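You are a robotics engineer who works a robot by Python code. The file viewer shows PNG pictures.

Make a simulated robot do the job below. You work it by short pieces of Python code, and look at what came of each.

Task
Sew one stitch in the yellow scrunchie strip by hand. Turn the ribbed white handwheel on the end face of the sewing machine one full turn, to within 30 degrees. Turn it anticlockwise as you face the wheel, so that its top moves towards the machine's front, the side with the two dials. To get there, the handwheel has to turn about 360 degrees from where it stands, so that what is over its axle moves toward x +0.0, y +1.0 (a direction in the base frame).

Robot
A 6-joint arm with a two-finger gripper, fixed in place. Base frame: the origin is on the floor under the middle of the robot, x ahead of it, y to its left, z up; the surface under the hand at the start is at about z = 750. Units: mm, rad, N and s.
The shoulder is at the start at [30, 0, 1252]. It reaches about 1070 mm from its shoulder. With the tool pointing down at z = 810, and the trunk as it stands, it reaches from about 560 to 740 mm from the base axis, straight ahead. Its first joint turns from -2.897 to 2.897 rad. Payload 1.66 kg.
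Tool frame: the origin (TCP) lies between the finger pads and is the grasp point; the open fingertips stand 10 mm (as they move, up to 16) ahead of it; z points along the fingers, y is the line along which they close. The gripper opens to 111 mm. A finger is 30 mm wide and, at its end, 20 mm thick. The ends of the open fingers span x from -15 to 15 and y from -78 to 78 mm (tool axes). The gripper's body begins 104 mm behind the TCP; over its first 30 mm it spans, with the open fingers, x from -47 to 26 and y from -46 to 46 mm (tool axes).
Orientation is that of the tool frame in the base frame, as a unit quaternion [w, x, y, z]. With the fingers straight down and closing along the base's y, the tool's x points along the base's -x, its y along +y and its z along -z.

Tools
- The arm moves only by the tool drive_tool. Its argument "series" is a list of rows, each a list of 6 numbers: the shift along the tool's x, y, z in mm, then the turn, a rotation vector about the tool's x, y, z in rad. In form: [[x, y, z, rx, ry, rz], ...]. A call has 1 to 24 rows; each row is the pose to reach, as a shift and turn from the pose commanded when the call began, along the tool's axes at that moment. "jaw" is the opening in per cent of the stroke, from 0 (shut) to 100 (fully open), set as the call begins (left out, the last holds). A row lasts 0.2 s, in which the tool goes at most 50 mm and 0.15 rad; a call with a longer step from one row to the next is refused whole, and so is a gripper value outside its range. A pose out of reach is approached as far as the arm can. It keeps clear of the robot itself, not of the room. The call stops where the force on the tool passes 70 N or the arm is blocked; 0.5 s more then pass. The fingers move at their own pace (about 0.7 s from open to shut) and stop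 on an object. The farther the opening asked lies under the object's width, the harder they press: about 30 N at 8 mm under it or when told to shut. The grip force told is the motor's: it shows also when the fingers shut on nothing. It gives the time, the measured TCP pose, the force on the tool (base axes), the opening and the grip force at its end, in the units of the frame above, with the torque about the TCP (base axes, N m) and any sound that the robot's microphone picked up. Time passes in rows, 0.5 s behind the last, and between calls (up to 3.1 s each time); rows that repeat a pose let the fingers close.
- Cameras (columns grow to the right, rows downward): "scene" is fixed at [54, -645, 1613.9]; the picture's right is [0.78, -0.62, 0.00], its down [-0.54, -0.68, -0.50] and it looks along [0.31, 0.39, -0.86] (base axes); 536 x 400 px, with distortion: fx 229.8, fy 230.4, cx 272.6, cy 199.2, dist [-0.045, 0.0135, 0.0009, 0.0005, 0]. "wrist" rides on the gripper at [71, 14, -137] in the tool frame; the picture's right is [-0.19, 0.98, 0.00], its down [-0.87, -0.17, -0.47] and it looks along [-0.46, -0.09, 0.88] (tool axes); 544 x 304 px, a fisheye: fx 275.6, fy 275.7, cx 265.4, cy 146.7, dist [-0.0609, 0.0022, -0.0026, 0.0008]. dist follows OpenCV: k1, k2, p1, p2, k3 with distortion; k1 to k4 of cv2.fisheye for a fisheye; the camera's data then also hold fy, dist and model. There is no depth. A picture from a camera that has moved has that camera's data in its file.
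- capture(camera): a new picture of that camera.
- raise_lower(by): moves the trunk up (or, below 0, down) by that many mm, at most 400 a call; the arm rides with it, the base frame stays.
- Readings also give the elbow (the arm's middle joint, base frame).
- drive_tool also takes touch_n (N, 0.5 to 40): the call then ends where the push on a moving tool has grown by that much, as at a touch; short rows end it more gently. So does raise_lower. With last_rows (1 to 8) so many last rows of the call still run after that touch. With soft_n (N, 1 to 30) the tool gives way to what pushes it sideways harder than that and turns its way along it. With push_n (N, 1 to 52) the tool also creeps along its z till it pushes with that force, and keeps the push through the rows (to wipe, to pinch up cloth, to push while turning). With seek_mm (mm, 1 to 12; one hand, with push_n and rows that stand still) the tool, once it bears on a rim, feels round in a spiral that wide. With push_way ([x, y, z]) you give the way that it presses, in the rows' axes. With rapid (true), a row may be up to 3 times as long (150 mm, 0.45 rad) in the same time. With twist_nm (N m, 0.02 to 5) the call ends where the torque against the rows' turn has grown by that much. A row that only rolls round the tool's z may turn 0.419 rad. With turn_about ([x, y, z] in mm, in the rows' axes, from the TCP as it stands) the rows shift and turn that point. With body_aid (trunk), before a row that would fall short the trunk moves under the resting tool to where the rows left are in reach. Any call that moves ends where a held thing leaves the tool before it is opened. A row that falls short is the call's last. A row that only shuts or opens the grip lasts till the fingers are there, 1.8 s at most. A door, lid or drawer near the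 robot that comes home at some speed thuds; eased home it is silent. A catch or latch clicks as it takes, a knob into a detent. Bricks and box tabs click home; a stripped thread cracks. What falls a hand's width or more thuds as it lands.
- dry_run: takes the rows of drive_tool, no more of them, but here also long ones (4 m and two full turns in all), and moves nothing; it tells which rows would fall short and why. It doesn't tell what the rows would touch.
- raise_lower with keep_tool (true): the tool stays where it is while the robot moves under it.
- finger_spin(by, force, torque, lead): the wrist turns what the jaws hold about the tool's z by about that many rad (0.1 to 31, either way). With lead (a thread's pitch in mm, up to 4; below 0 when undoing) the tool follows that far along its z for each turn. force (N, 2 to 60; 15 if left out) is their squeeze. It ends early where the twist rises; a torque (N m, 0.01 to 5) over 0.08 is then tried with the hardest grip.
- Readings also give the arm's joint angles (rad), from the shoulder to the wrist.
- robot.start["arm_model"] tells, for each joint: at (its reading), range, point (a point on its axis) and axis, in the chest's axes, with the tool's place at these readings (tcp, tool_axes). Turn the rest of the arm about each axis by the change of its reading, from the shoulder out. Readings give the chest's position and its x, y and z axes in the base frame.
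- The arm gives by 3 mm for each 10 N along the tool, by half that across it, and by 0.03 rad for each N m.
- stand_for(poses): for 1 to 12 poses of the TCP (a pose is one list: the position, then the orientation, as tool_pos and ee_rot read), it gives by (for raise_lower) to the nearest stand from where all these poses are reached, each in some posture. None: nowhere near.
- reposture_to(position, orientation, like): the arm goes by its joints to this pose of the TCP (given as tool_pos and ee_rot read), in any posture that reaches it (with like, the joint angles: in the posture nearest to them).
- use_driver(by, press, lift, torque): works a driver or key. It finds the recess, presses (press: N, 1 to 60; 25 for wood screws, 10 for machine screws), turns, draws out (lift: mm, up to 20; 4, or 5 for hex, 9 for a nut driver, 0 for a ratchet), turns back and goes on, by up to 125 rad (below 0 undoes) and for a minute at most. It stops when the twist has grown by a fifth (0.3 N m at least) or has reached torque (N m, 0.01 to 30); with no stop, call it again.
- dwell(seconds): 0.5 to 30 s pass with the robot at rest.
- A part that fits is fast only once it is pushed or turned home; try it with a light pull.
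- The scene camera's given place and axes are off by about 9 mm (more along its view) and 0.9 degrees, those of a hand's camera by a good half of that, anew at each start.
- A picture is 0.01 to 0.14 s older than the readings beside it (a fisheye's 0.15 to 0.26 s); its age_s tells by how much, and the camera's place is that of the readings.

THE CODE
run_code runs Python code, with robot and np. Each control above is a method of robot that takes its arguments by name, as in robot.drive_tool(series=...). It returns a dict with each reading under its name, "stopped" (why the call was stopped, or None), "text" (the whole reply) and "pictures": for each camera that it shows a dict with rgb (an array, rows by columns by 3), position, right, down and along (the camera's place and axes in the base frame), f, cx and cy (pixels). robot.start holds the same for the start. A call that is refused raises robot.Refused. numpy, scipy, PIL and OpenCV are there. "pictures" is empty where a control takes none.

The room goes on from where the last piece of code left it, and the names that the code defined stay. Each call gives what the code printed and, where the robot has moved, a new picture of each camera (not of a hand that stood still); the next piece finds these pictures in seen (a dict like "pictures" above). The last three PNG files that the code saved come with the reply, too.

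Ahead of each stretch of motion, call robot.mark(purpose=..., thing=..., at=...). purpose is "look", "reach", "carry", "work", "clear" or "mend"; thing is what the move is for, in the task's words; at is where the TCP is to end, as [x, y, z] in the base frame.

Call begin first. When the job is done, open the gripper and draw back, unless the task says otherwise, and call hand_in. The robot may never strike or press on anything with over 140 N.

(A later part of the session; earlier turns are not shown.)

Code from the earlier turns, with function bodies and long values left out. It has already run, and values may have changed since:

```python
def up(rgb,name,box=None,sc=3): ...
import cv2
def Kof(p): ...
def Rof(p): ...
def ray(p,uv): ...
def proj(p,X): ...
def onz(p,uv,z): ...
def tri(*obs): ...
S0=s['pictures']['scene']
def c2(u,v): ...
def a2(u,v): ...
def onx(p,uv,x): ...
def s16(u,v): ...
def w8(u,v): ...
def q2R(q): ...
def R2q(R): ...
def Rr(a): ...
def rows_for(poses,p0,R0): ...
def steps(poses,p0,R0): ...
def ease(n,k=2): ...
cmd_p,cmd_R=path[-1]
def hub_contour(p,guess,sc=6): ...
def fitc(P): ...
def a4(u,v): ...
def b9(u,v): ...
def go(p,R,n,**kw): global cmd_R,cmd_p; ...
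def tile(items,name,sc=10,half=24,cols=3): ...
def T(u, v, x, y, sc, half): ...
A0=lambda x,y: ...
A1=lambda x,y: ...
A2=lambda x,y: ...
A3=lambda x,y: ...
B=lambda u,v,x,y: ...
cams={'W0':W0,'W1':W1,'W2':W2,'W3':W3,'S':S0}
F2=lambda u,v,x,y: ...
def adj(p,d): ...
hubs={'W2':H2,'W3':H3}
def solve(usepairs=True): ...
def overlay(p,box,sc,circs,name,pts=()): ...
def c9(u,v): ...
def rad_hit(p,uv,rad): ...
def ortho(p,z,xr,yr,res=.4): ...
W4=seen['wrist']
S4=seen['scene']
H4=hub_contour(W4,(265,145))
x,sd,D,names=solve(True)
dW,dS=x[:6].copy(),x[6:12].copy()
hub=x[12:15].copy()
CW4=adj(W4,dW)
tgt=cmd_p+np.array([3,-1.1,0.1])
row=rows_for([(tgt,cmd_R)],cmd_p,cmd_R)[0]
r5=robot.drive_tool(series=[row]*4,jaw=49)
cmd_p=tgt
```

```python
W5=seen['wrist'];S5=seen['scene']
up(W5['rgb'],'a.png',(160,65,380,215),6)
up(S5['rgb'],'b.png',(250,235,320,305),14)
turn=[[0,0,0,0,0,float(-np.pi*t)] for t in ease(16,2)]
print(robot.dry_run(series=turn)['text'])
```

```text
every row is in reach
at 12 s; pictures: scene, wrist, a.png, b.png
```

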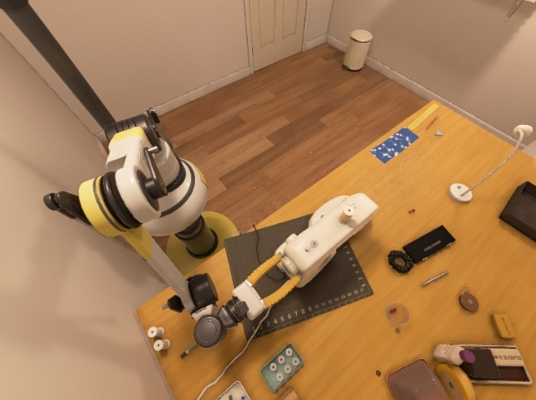

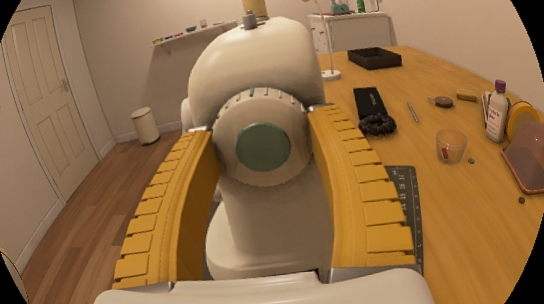

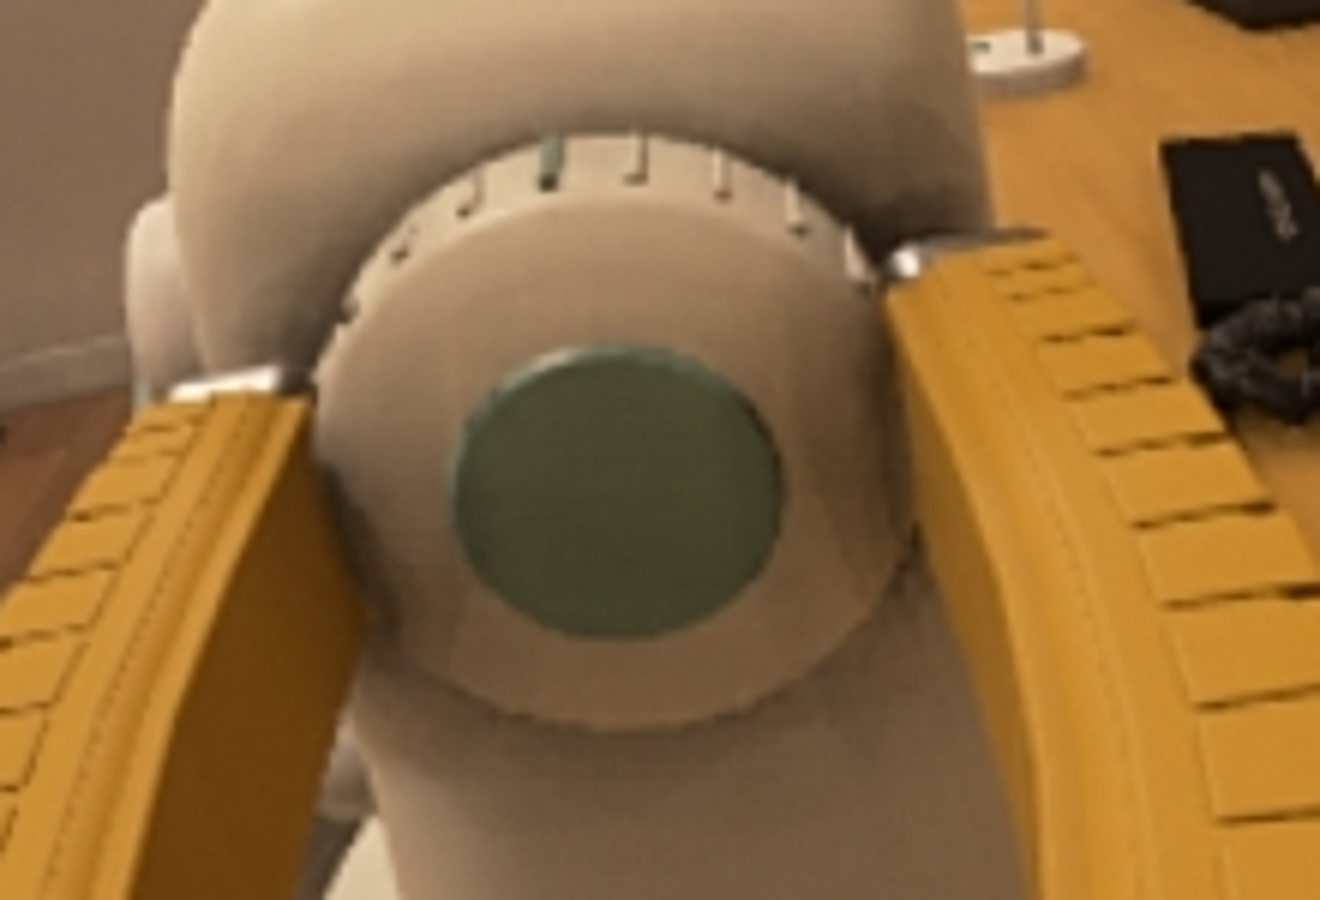

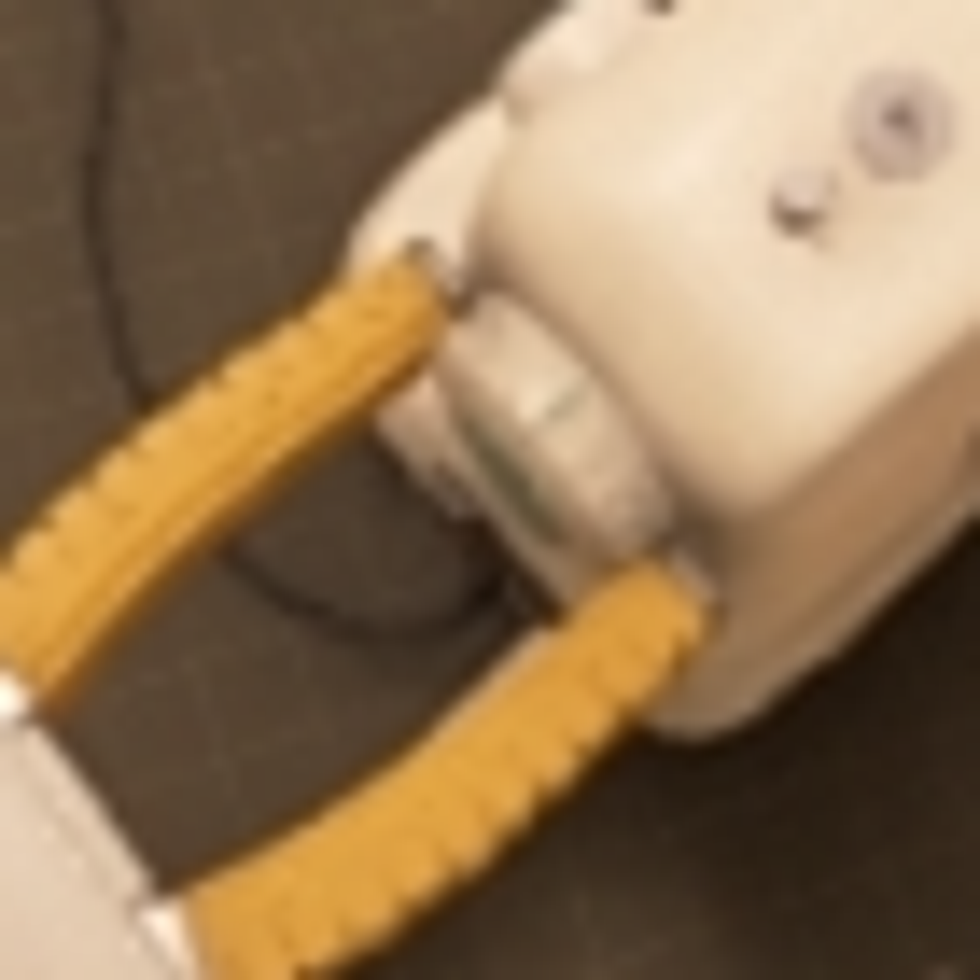

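```python
robot.mark(purpose="work",thing="ribbed white handwheel",at=[173,-548.8,965.2])
r6=robot.drive_tool(series=[[0]*6]*2+turn,jaw=45,twist_nm=0.9);print(r6['text'])
if not r6['stopped']: cmd_R=Rr(-np.pi)
```

```text
time: 16.6
tool_pos: [172.9, -548.8, 964.1]
ee_rot: [0.707, -0.001, 0.707, 0.001]
ft_force: [-2.4, 2.0, -0.2]
moment: [0.05, -0.01, -0.02]
opening: 55.2
gripper_force: 19.7
joint angles: [1.763, 1.14, 0.0, 2.793, 1.569, 1.763, -1.571]
elbow: [-35.3, -333.2, 1291.1]
joints allow a turn about the tool's z of: [4.538, -1.396]
trunk travel left (down, up): [-130.0, 460.0]
chest position: [0.1, -0.3, 1132.3]
chest axes: [[1.0, 0.0, 0.0001], [0.0, 1.0, 0.0001], [-0.0001, -0.0001, 1.0]]
at 17 s; pictures: scene, wrist
```

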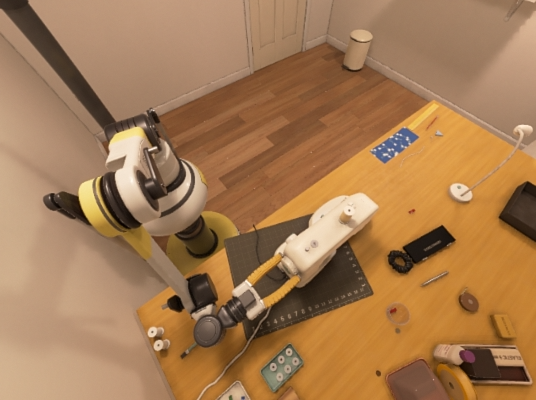

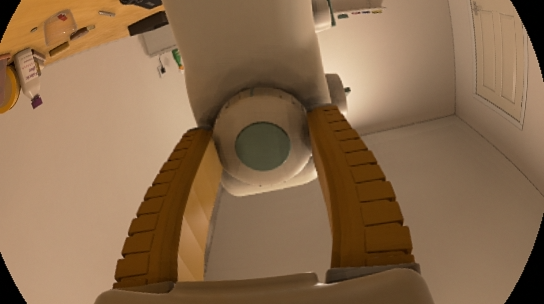

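```python
W6=seen['wrist'];S6=seen['scene']
a=(np.clip(np.asarray(W6['rgb'])/255*1.7,0,1)*255)
up(a,'a.png',(160,65,380,215),6)
up(S6['rgb'],'b.png',(250,235,320,305),14)
def shift(A,B,box):
    f=lambda p:cv2.cvtColor(np.asarray(p['rgb']).astype(np.uint8),cv2.COLOR_RGB2GRAY)[box[1]:box[3],box[0]:box[2]].astype(np.float32)
    return cv2.phaseCorrelate(f(A),f(B))
print(shift(S0,S6,(300,185,390,265)))
```

```text
((-0.010888386965831387, 0.01120946441187698), 1.0116216288672553)
at 17 s; pictures: a.png, b.png
```

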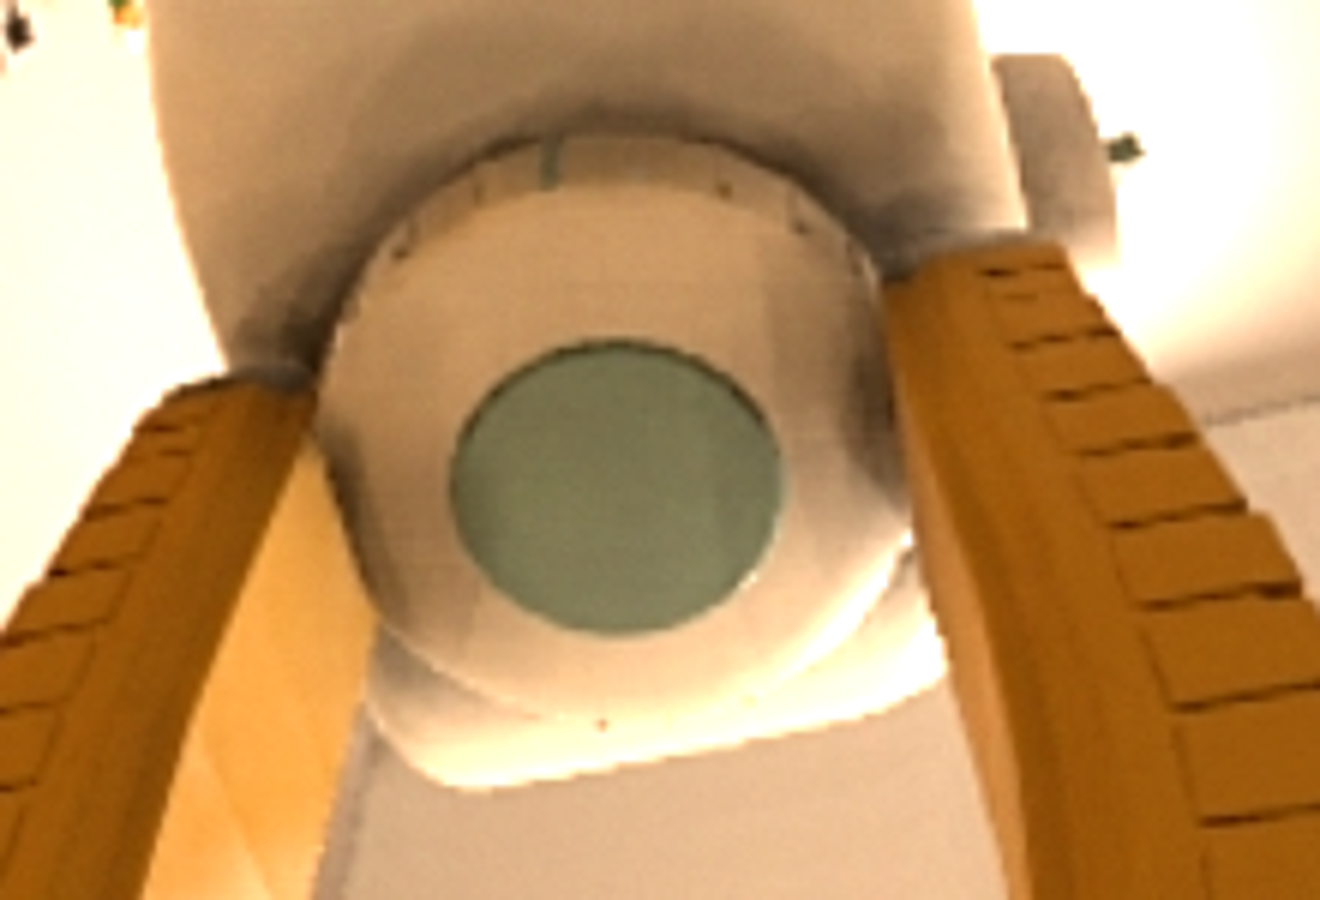

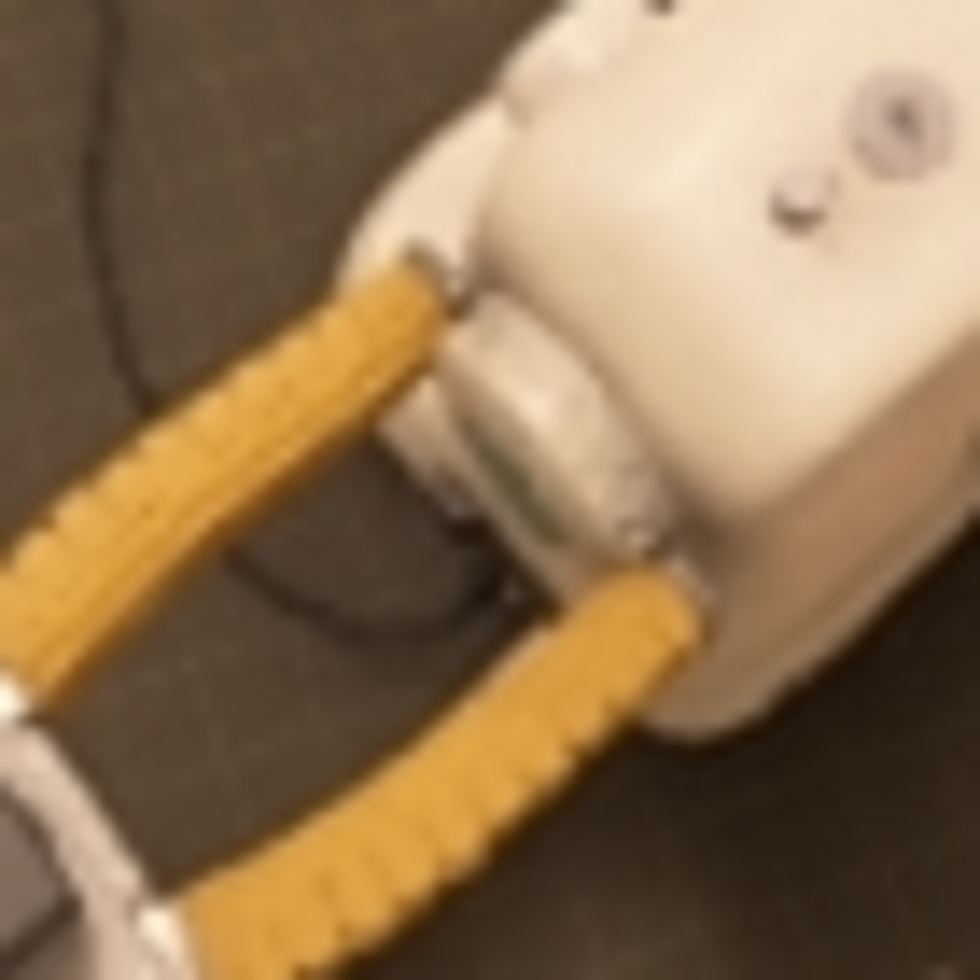

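```python
robot.mark(purpose="reach",thing="ribbed white handwheel",at=[173,-548.8,965.2])
r=robot.drive_tool(series=[[0]*6],jaw=69);print(r['text'])
assert r['opening']>72
back=[[0,0,0,0,0,float(np.pi*t)] for t in ease(10,1)]
r7=robot.drive_tool(series=back,twist_nm=0.4);print(r7['text'])
if not r7['stopped']: cmd_R=Rr(0)
```

```text
time: 17.4
tool_pos: [174.8, -548.3, 964.8]
ee_rot: [0.706, 0.0, 0.708, -0.001]
ft_force: [-0.2, 0.6, 0.9]
mean force: [-0.97, 1.25, -2.0]
moment: [0.0, -0.01, 0.03]
opening: 76.9
gripper_force: 0.9
joint angles: [1.761, 1.138, 0.0, 2.789, 1.569, 1.761, -1.573]
elbow: [-34.9, -332.2, 1291.7]
joints allow a turn about the tool's z of: [4.538, -1.396]
trunk travel left (down, up): [-130.0, 460.0]
chest position: [0.2, -0.2, 1132.4]
chest axes: [[1.0, 0.0, 0.0], [0.0, 1.0, 0.0], [0.0, 0.0, 1.0]]
time: 19.9
tool_pos: [174.5, -548.1, 964.9]
ee_rot: [-0.003, 0.706, -0.002, 0.708]
ft_force: [0.7, 0.9, -0.3]
moment: [0.01, 0.0, -0.04]
opening: 76.9
gripper_force: 0.7
joint angles: [1.761, 1.138, 0.0, 2.793, 1.573, 1.763, 1.578]
elbow: [-34.9, -332.2, 1291.7]
joints allow a turn about the tool's z of: [1.396, -4.538]
trunk travel left (down, up): [-130.0, 460.0]
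chest position: [0.2, -0.2, 1132.3]
chest axes: [[1.0, 0.0, 0.0], [0.0, 1.0, 0.0], [0.0, 0.0, 1.0]]
at 20 s; pictures: scene, wrist
```

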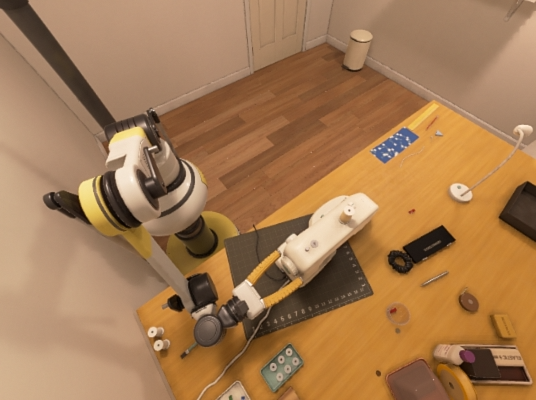

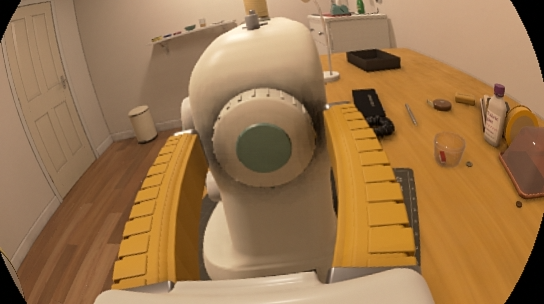

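```python
W7=seen['wrist'];up(W7['rgb'],'a.png',(160,65,380,215),5)
r=robot.drive_tool(series=[[0]*6],jaw=45);print(r['text'])
assert r['gripper_force']>12 and np.linalg.norm(r['ft_force'])<10
robot.mark(purpose="work",thing="ribbed white handwheel",at=[173,-548.8,965.2])
r8=robot.drive_tool(series=turn,twist_nm=0.9);print(r8['text'])
if not r8['stopped']: cmd_R=Rr(-np.pi)
```

```text
time: 21.1
tool_pos: [174.1, -547.7, 965.8]
ee_rot: [-0.001, 0.707, -0.001, 0.707]
ft_force: [-3.7, 0.5, 1.0]
mean force: [-1.9, -0.84, -0.05]
moment: [-0.02, 0.09, 0.01]
opening: 55.7
gripper_force: 19.5
joint angles: [1.763, 1.136, 0.0, 2.791, 1.569, 1.763, 1.573]
elbow: [-35.8, -332.4, 1289.0]
joints allow a turn about the tool's z of: [1.396, -4.538]
trunk travel left (down, up): [-130.0, 460.0]
chest position: [-0.1, -0.2, 1132.3]
chest axes: [[1.0, 0.0, 0.0003], [0.0, 1.0, 0.0], [-0.0003, 0.0, 1.0]]
time: 24.7
tool_pos: [173.9, -547.7, 964.3]
ee_rot: [0.707, 0.0, 0.708, 0.003]
ft_force: [-2.0, 2.0, 0.4]
moment: [0.02, 0.13, -0.03]
opening: 55.7
gripper_force: 18.5
joint angles: [1.763, 1.14, 0.0, 2.791, 1.569, 1.763, -1.566]
elbow: [-36.7, -332.4, 1288.5]
joints allow a turn about the tool's z of: [4.538, -1.396]
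trunk travel left (down, up): [-130.0, 460.0]
chest position: [0.1, -0.2, 1132.4]
chest axes: [[1.0, 0.0, 0.0001], [0.0, 1.0, 0.0], [-0.0001, 0.0, 1.0]]
at 25 s; pictures: scene, wrist, a.png
```

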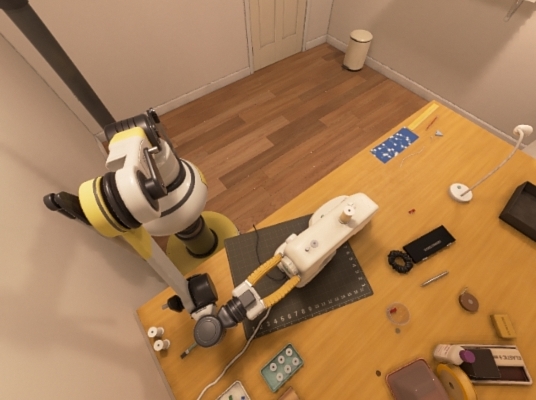

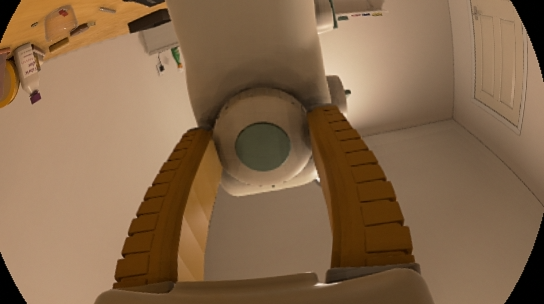

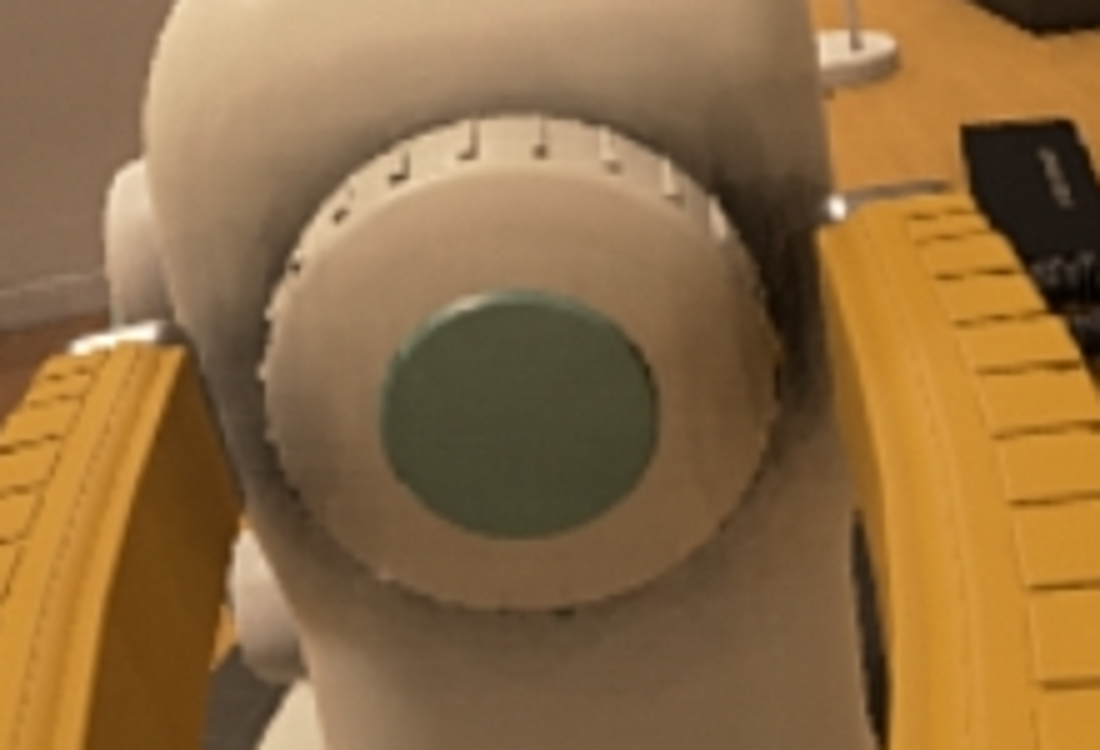

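```python
W8=seen['wrist'];S8=seen['scene']
up((np.clip(np.asarray(W8['rgb'])/255*1.4,0,1)*255),'a.png',(160,65,380,215),5)
up(np.concatenate([np.asarray(S)[235:305,250:320] for S in (S0,S6,S8)],1),'b.png',None,7)
print(shift(S0,S8,(300,185,390,265)))
```

```text
Traceback (most recent call last):
  File "code23", line 4, in <module>
    up(np.concatenate([np.asarray(S)[235:305,250:320] for S in (S0,S6,S8)],1),'b.png',None,7)
                       ~~~~~~~~~~~~~^^^^^^^^^^^^^^^^^
IndexError: too many indices for array: array is 0-dimensional, but 2 were indexed
at 25 s; pictures: a.png
```

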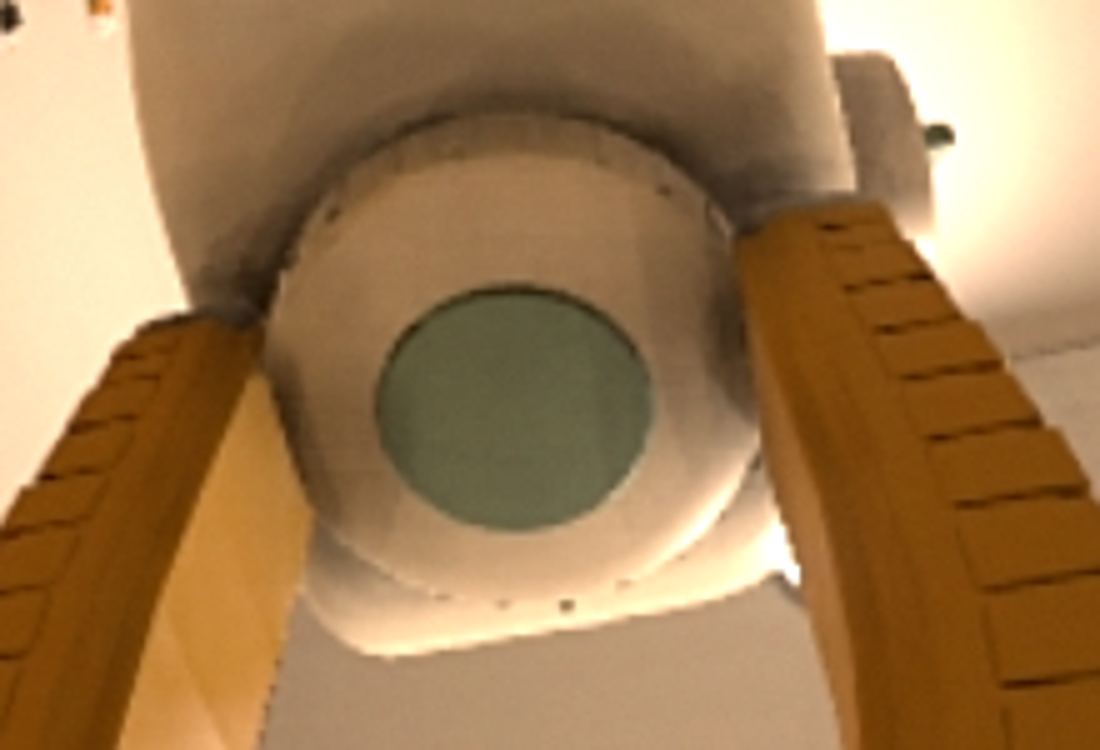

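```python
robot.mark(purpose="clear",thing="ribbed white handwheel",at=[90,-548.8,965])
r=robot.drive_tool(series=[[0]*6],jaw=100);print(r['opening'],r['ft_force'])
assert r['opening']>75
r9=go(cmd_p+[-85,0,0],cmd_R,6,k=1)
```

```text
110.9 [-0.4, -0.1, -0.1]
time: 27.6
tool_pos: [90.1, -548.4, 966.0]
ee_rot: [0.706, 0.001, 0.708, 0.001]
ft_force: [0.2, 0.7, 0.0]
moment: [0.01, -0.03, 0.02]
opening: 110.9
gripper_force: 0.0
joint angles: [1.902, 1.157, 0.0, 2.733, 1.567, 1.902, -1.567]
elbow: [-86.4, -324.1, 1283.7]
joints allow a turn about the tool's z of: [4.538, -1.396]
trunk travel left (down, up): [-130.0, 460.0]
chest position: [0.3, -0.2, 1132.3]
chest axes: [[1.0, 0.0, -0.0001], [0.0, 1.0, 0.0], [0.0001, 0.0, 1.0]]
at 28 s; pictures: scene, wrist
```

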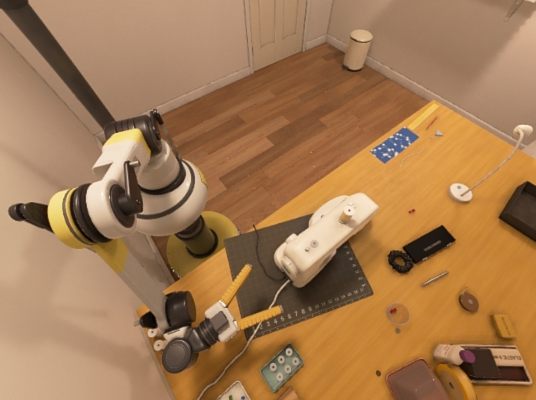

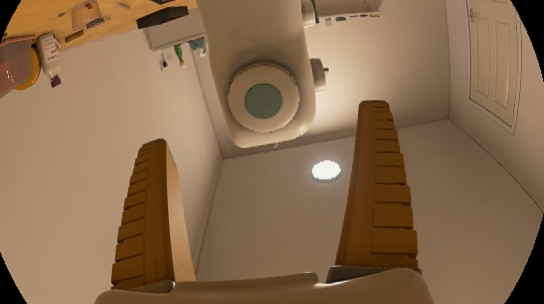

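```python
W9=seen['wrist'];S9=seen['scene']
up(np.concatenate([np.asarray(S['rgb'])[240:290,262:312] for S in (S0,S6,S9)],1),'b.png',None,10)
up(W9['rgb'],'a.png',(200,40,350,160),7)
d=np.abs(np.asarray(S9['rgb']).astype(int)-np.asarray(S0['rgb']).astype(int)).max(2)
up(np.stack([np.clip(d*4,0,255)]*3,2),'c.png',None,2)
print(shift(S0,S9,(300,185,390,265)))
```

```text
((0.006182361358710864, 0.04942879340851647), 1.0038233664300706)
at 28 s; pictures: b.png, a.png, c.png
```

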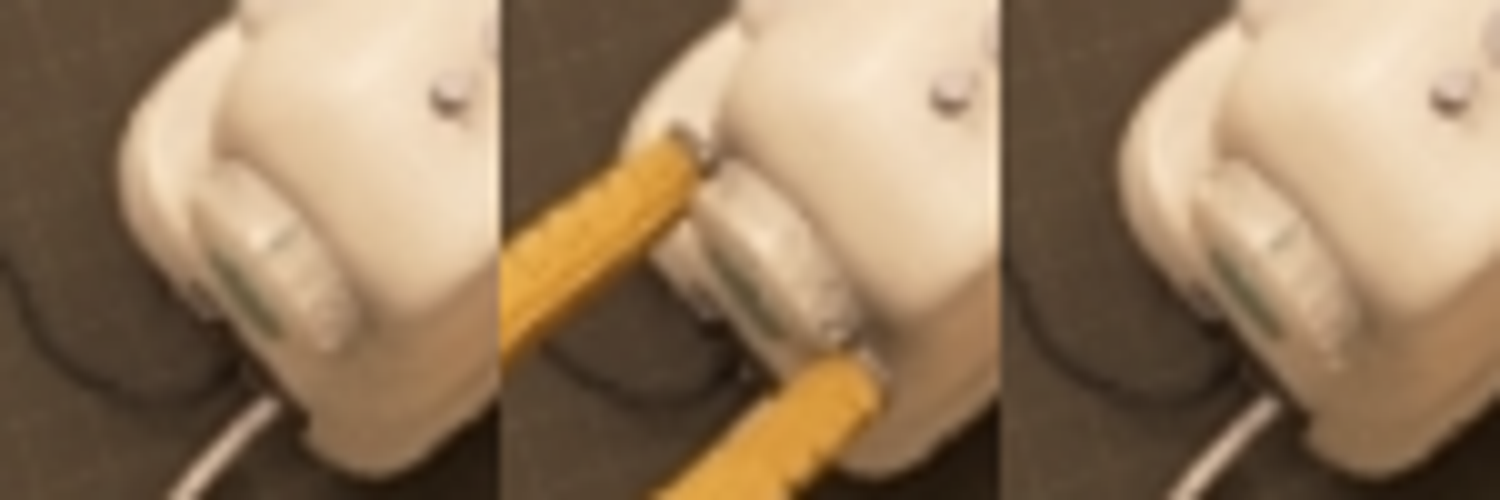

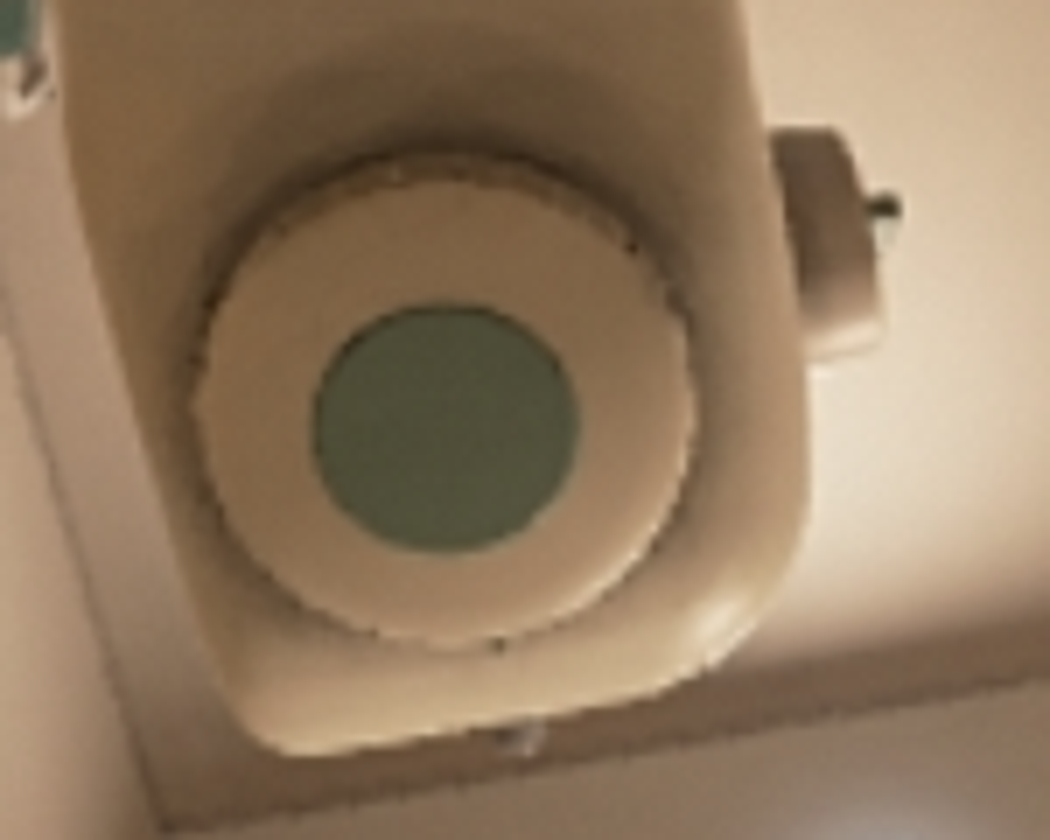

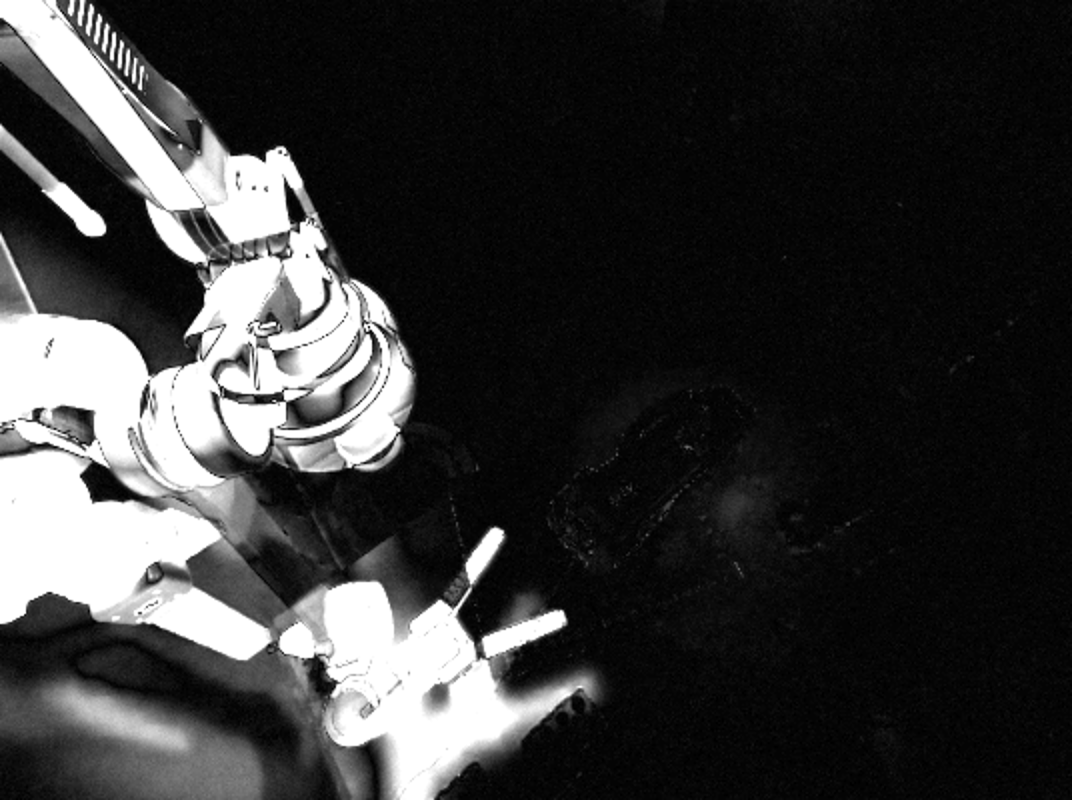

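Request:
hand_in()

```text
Handed in.
```

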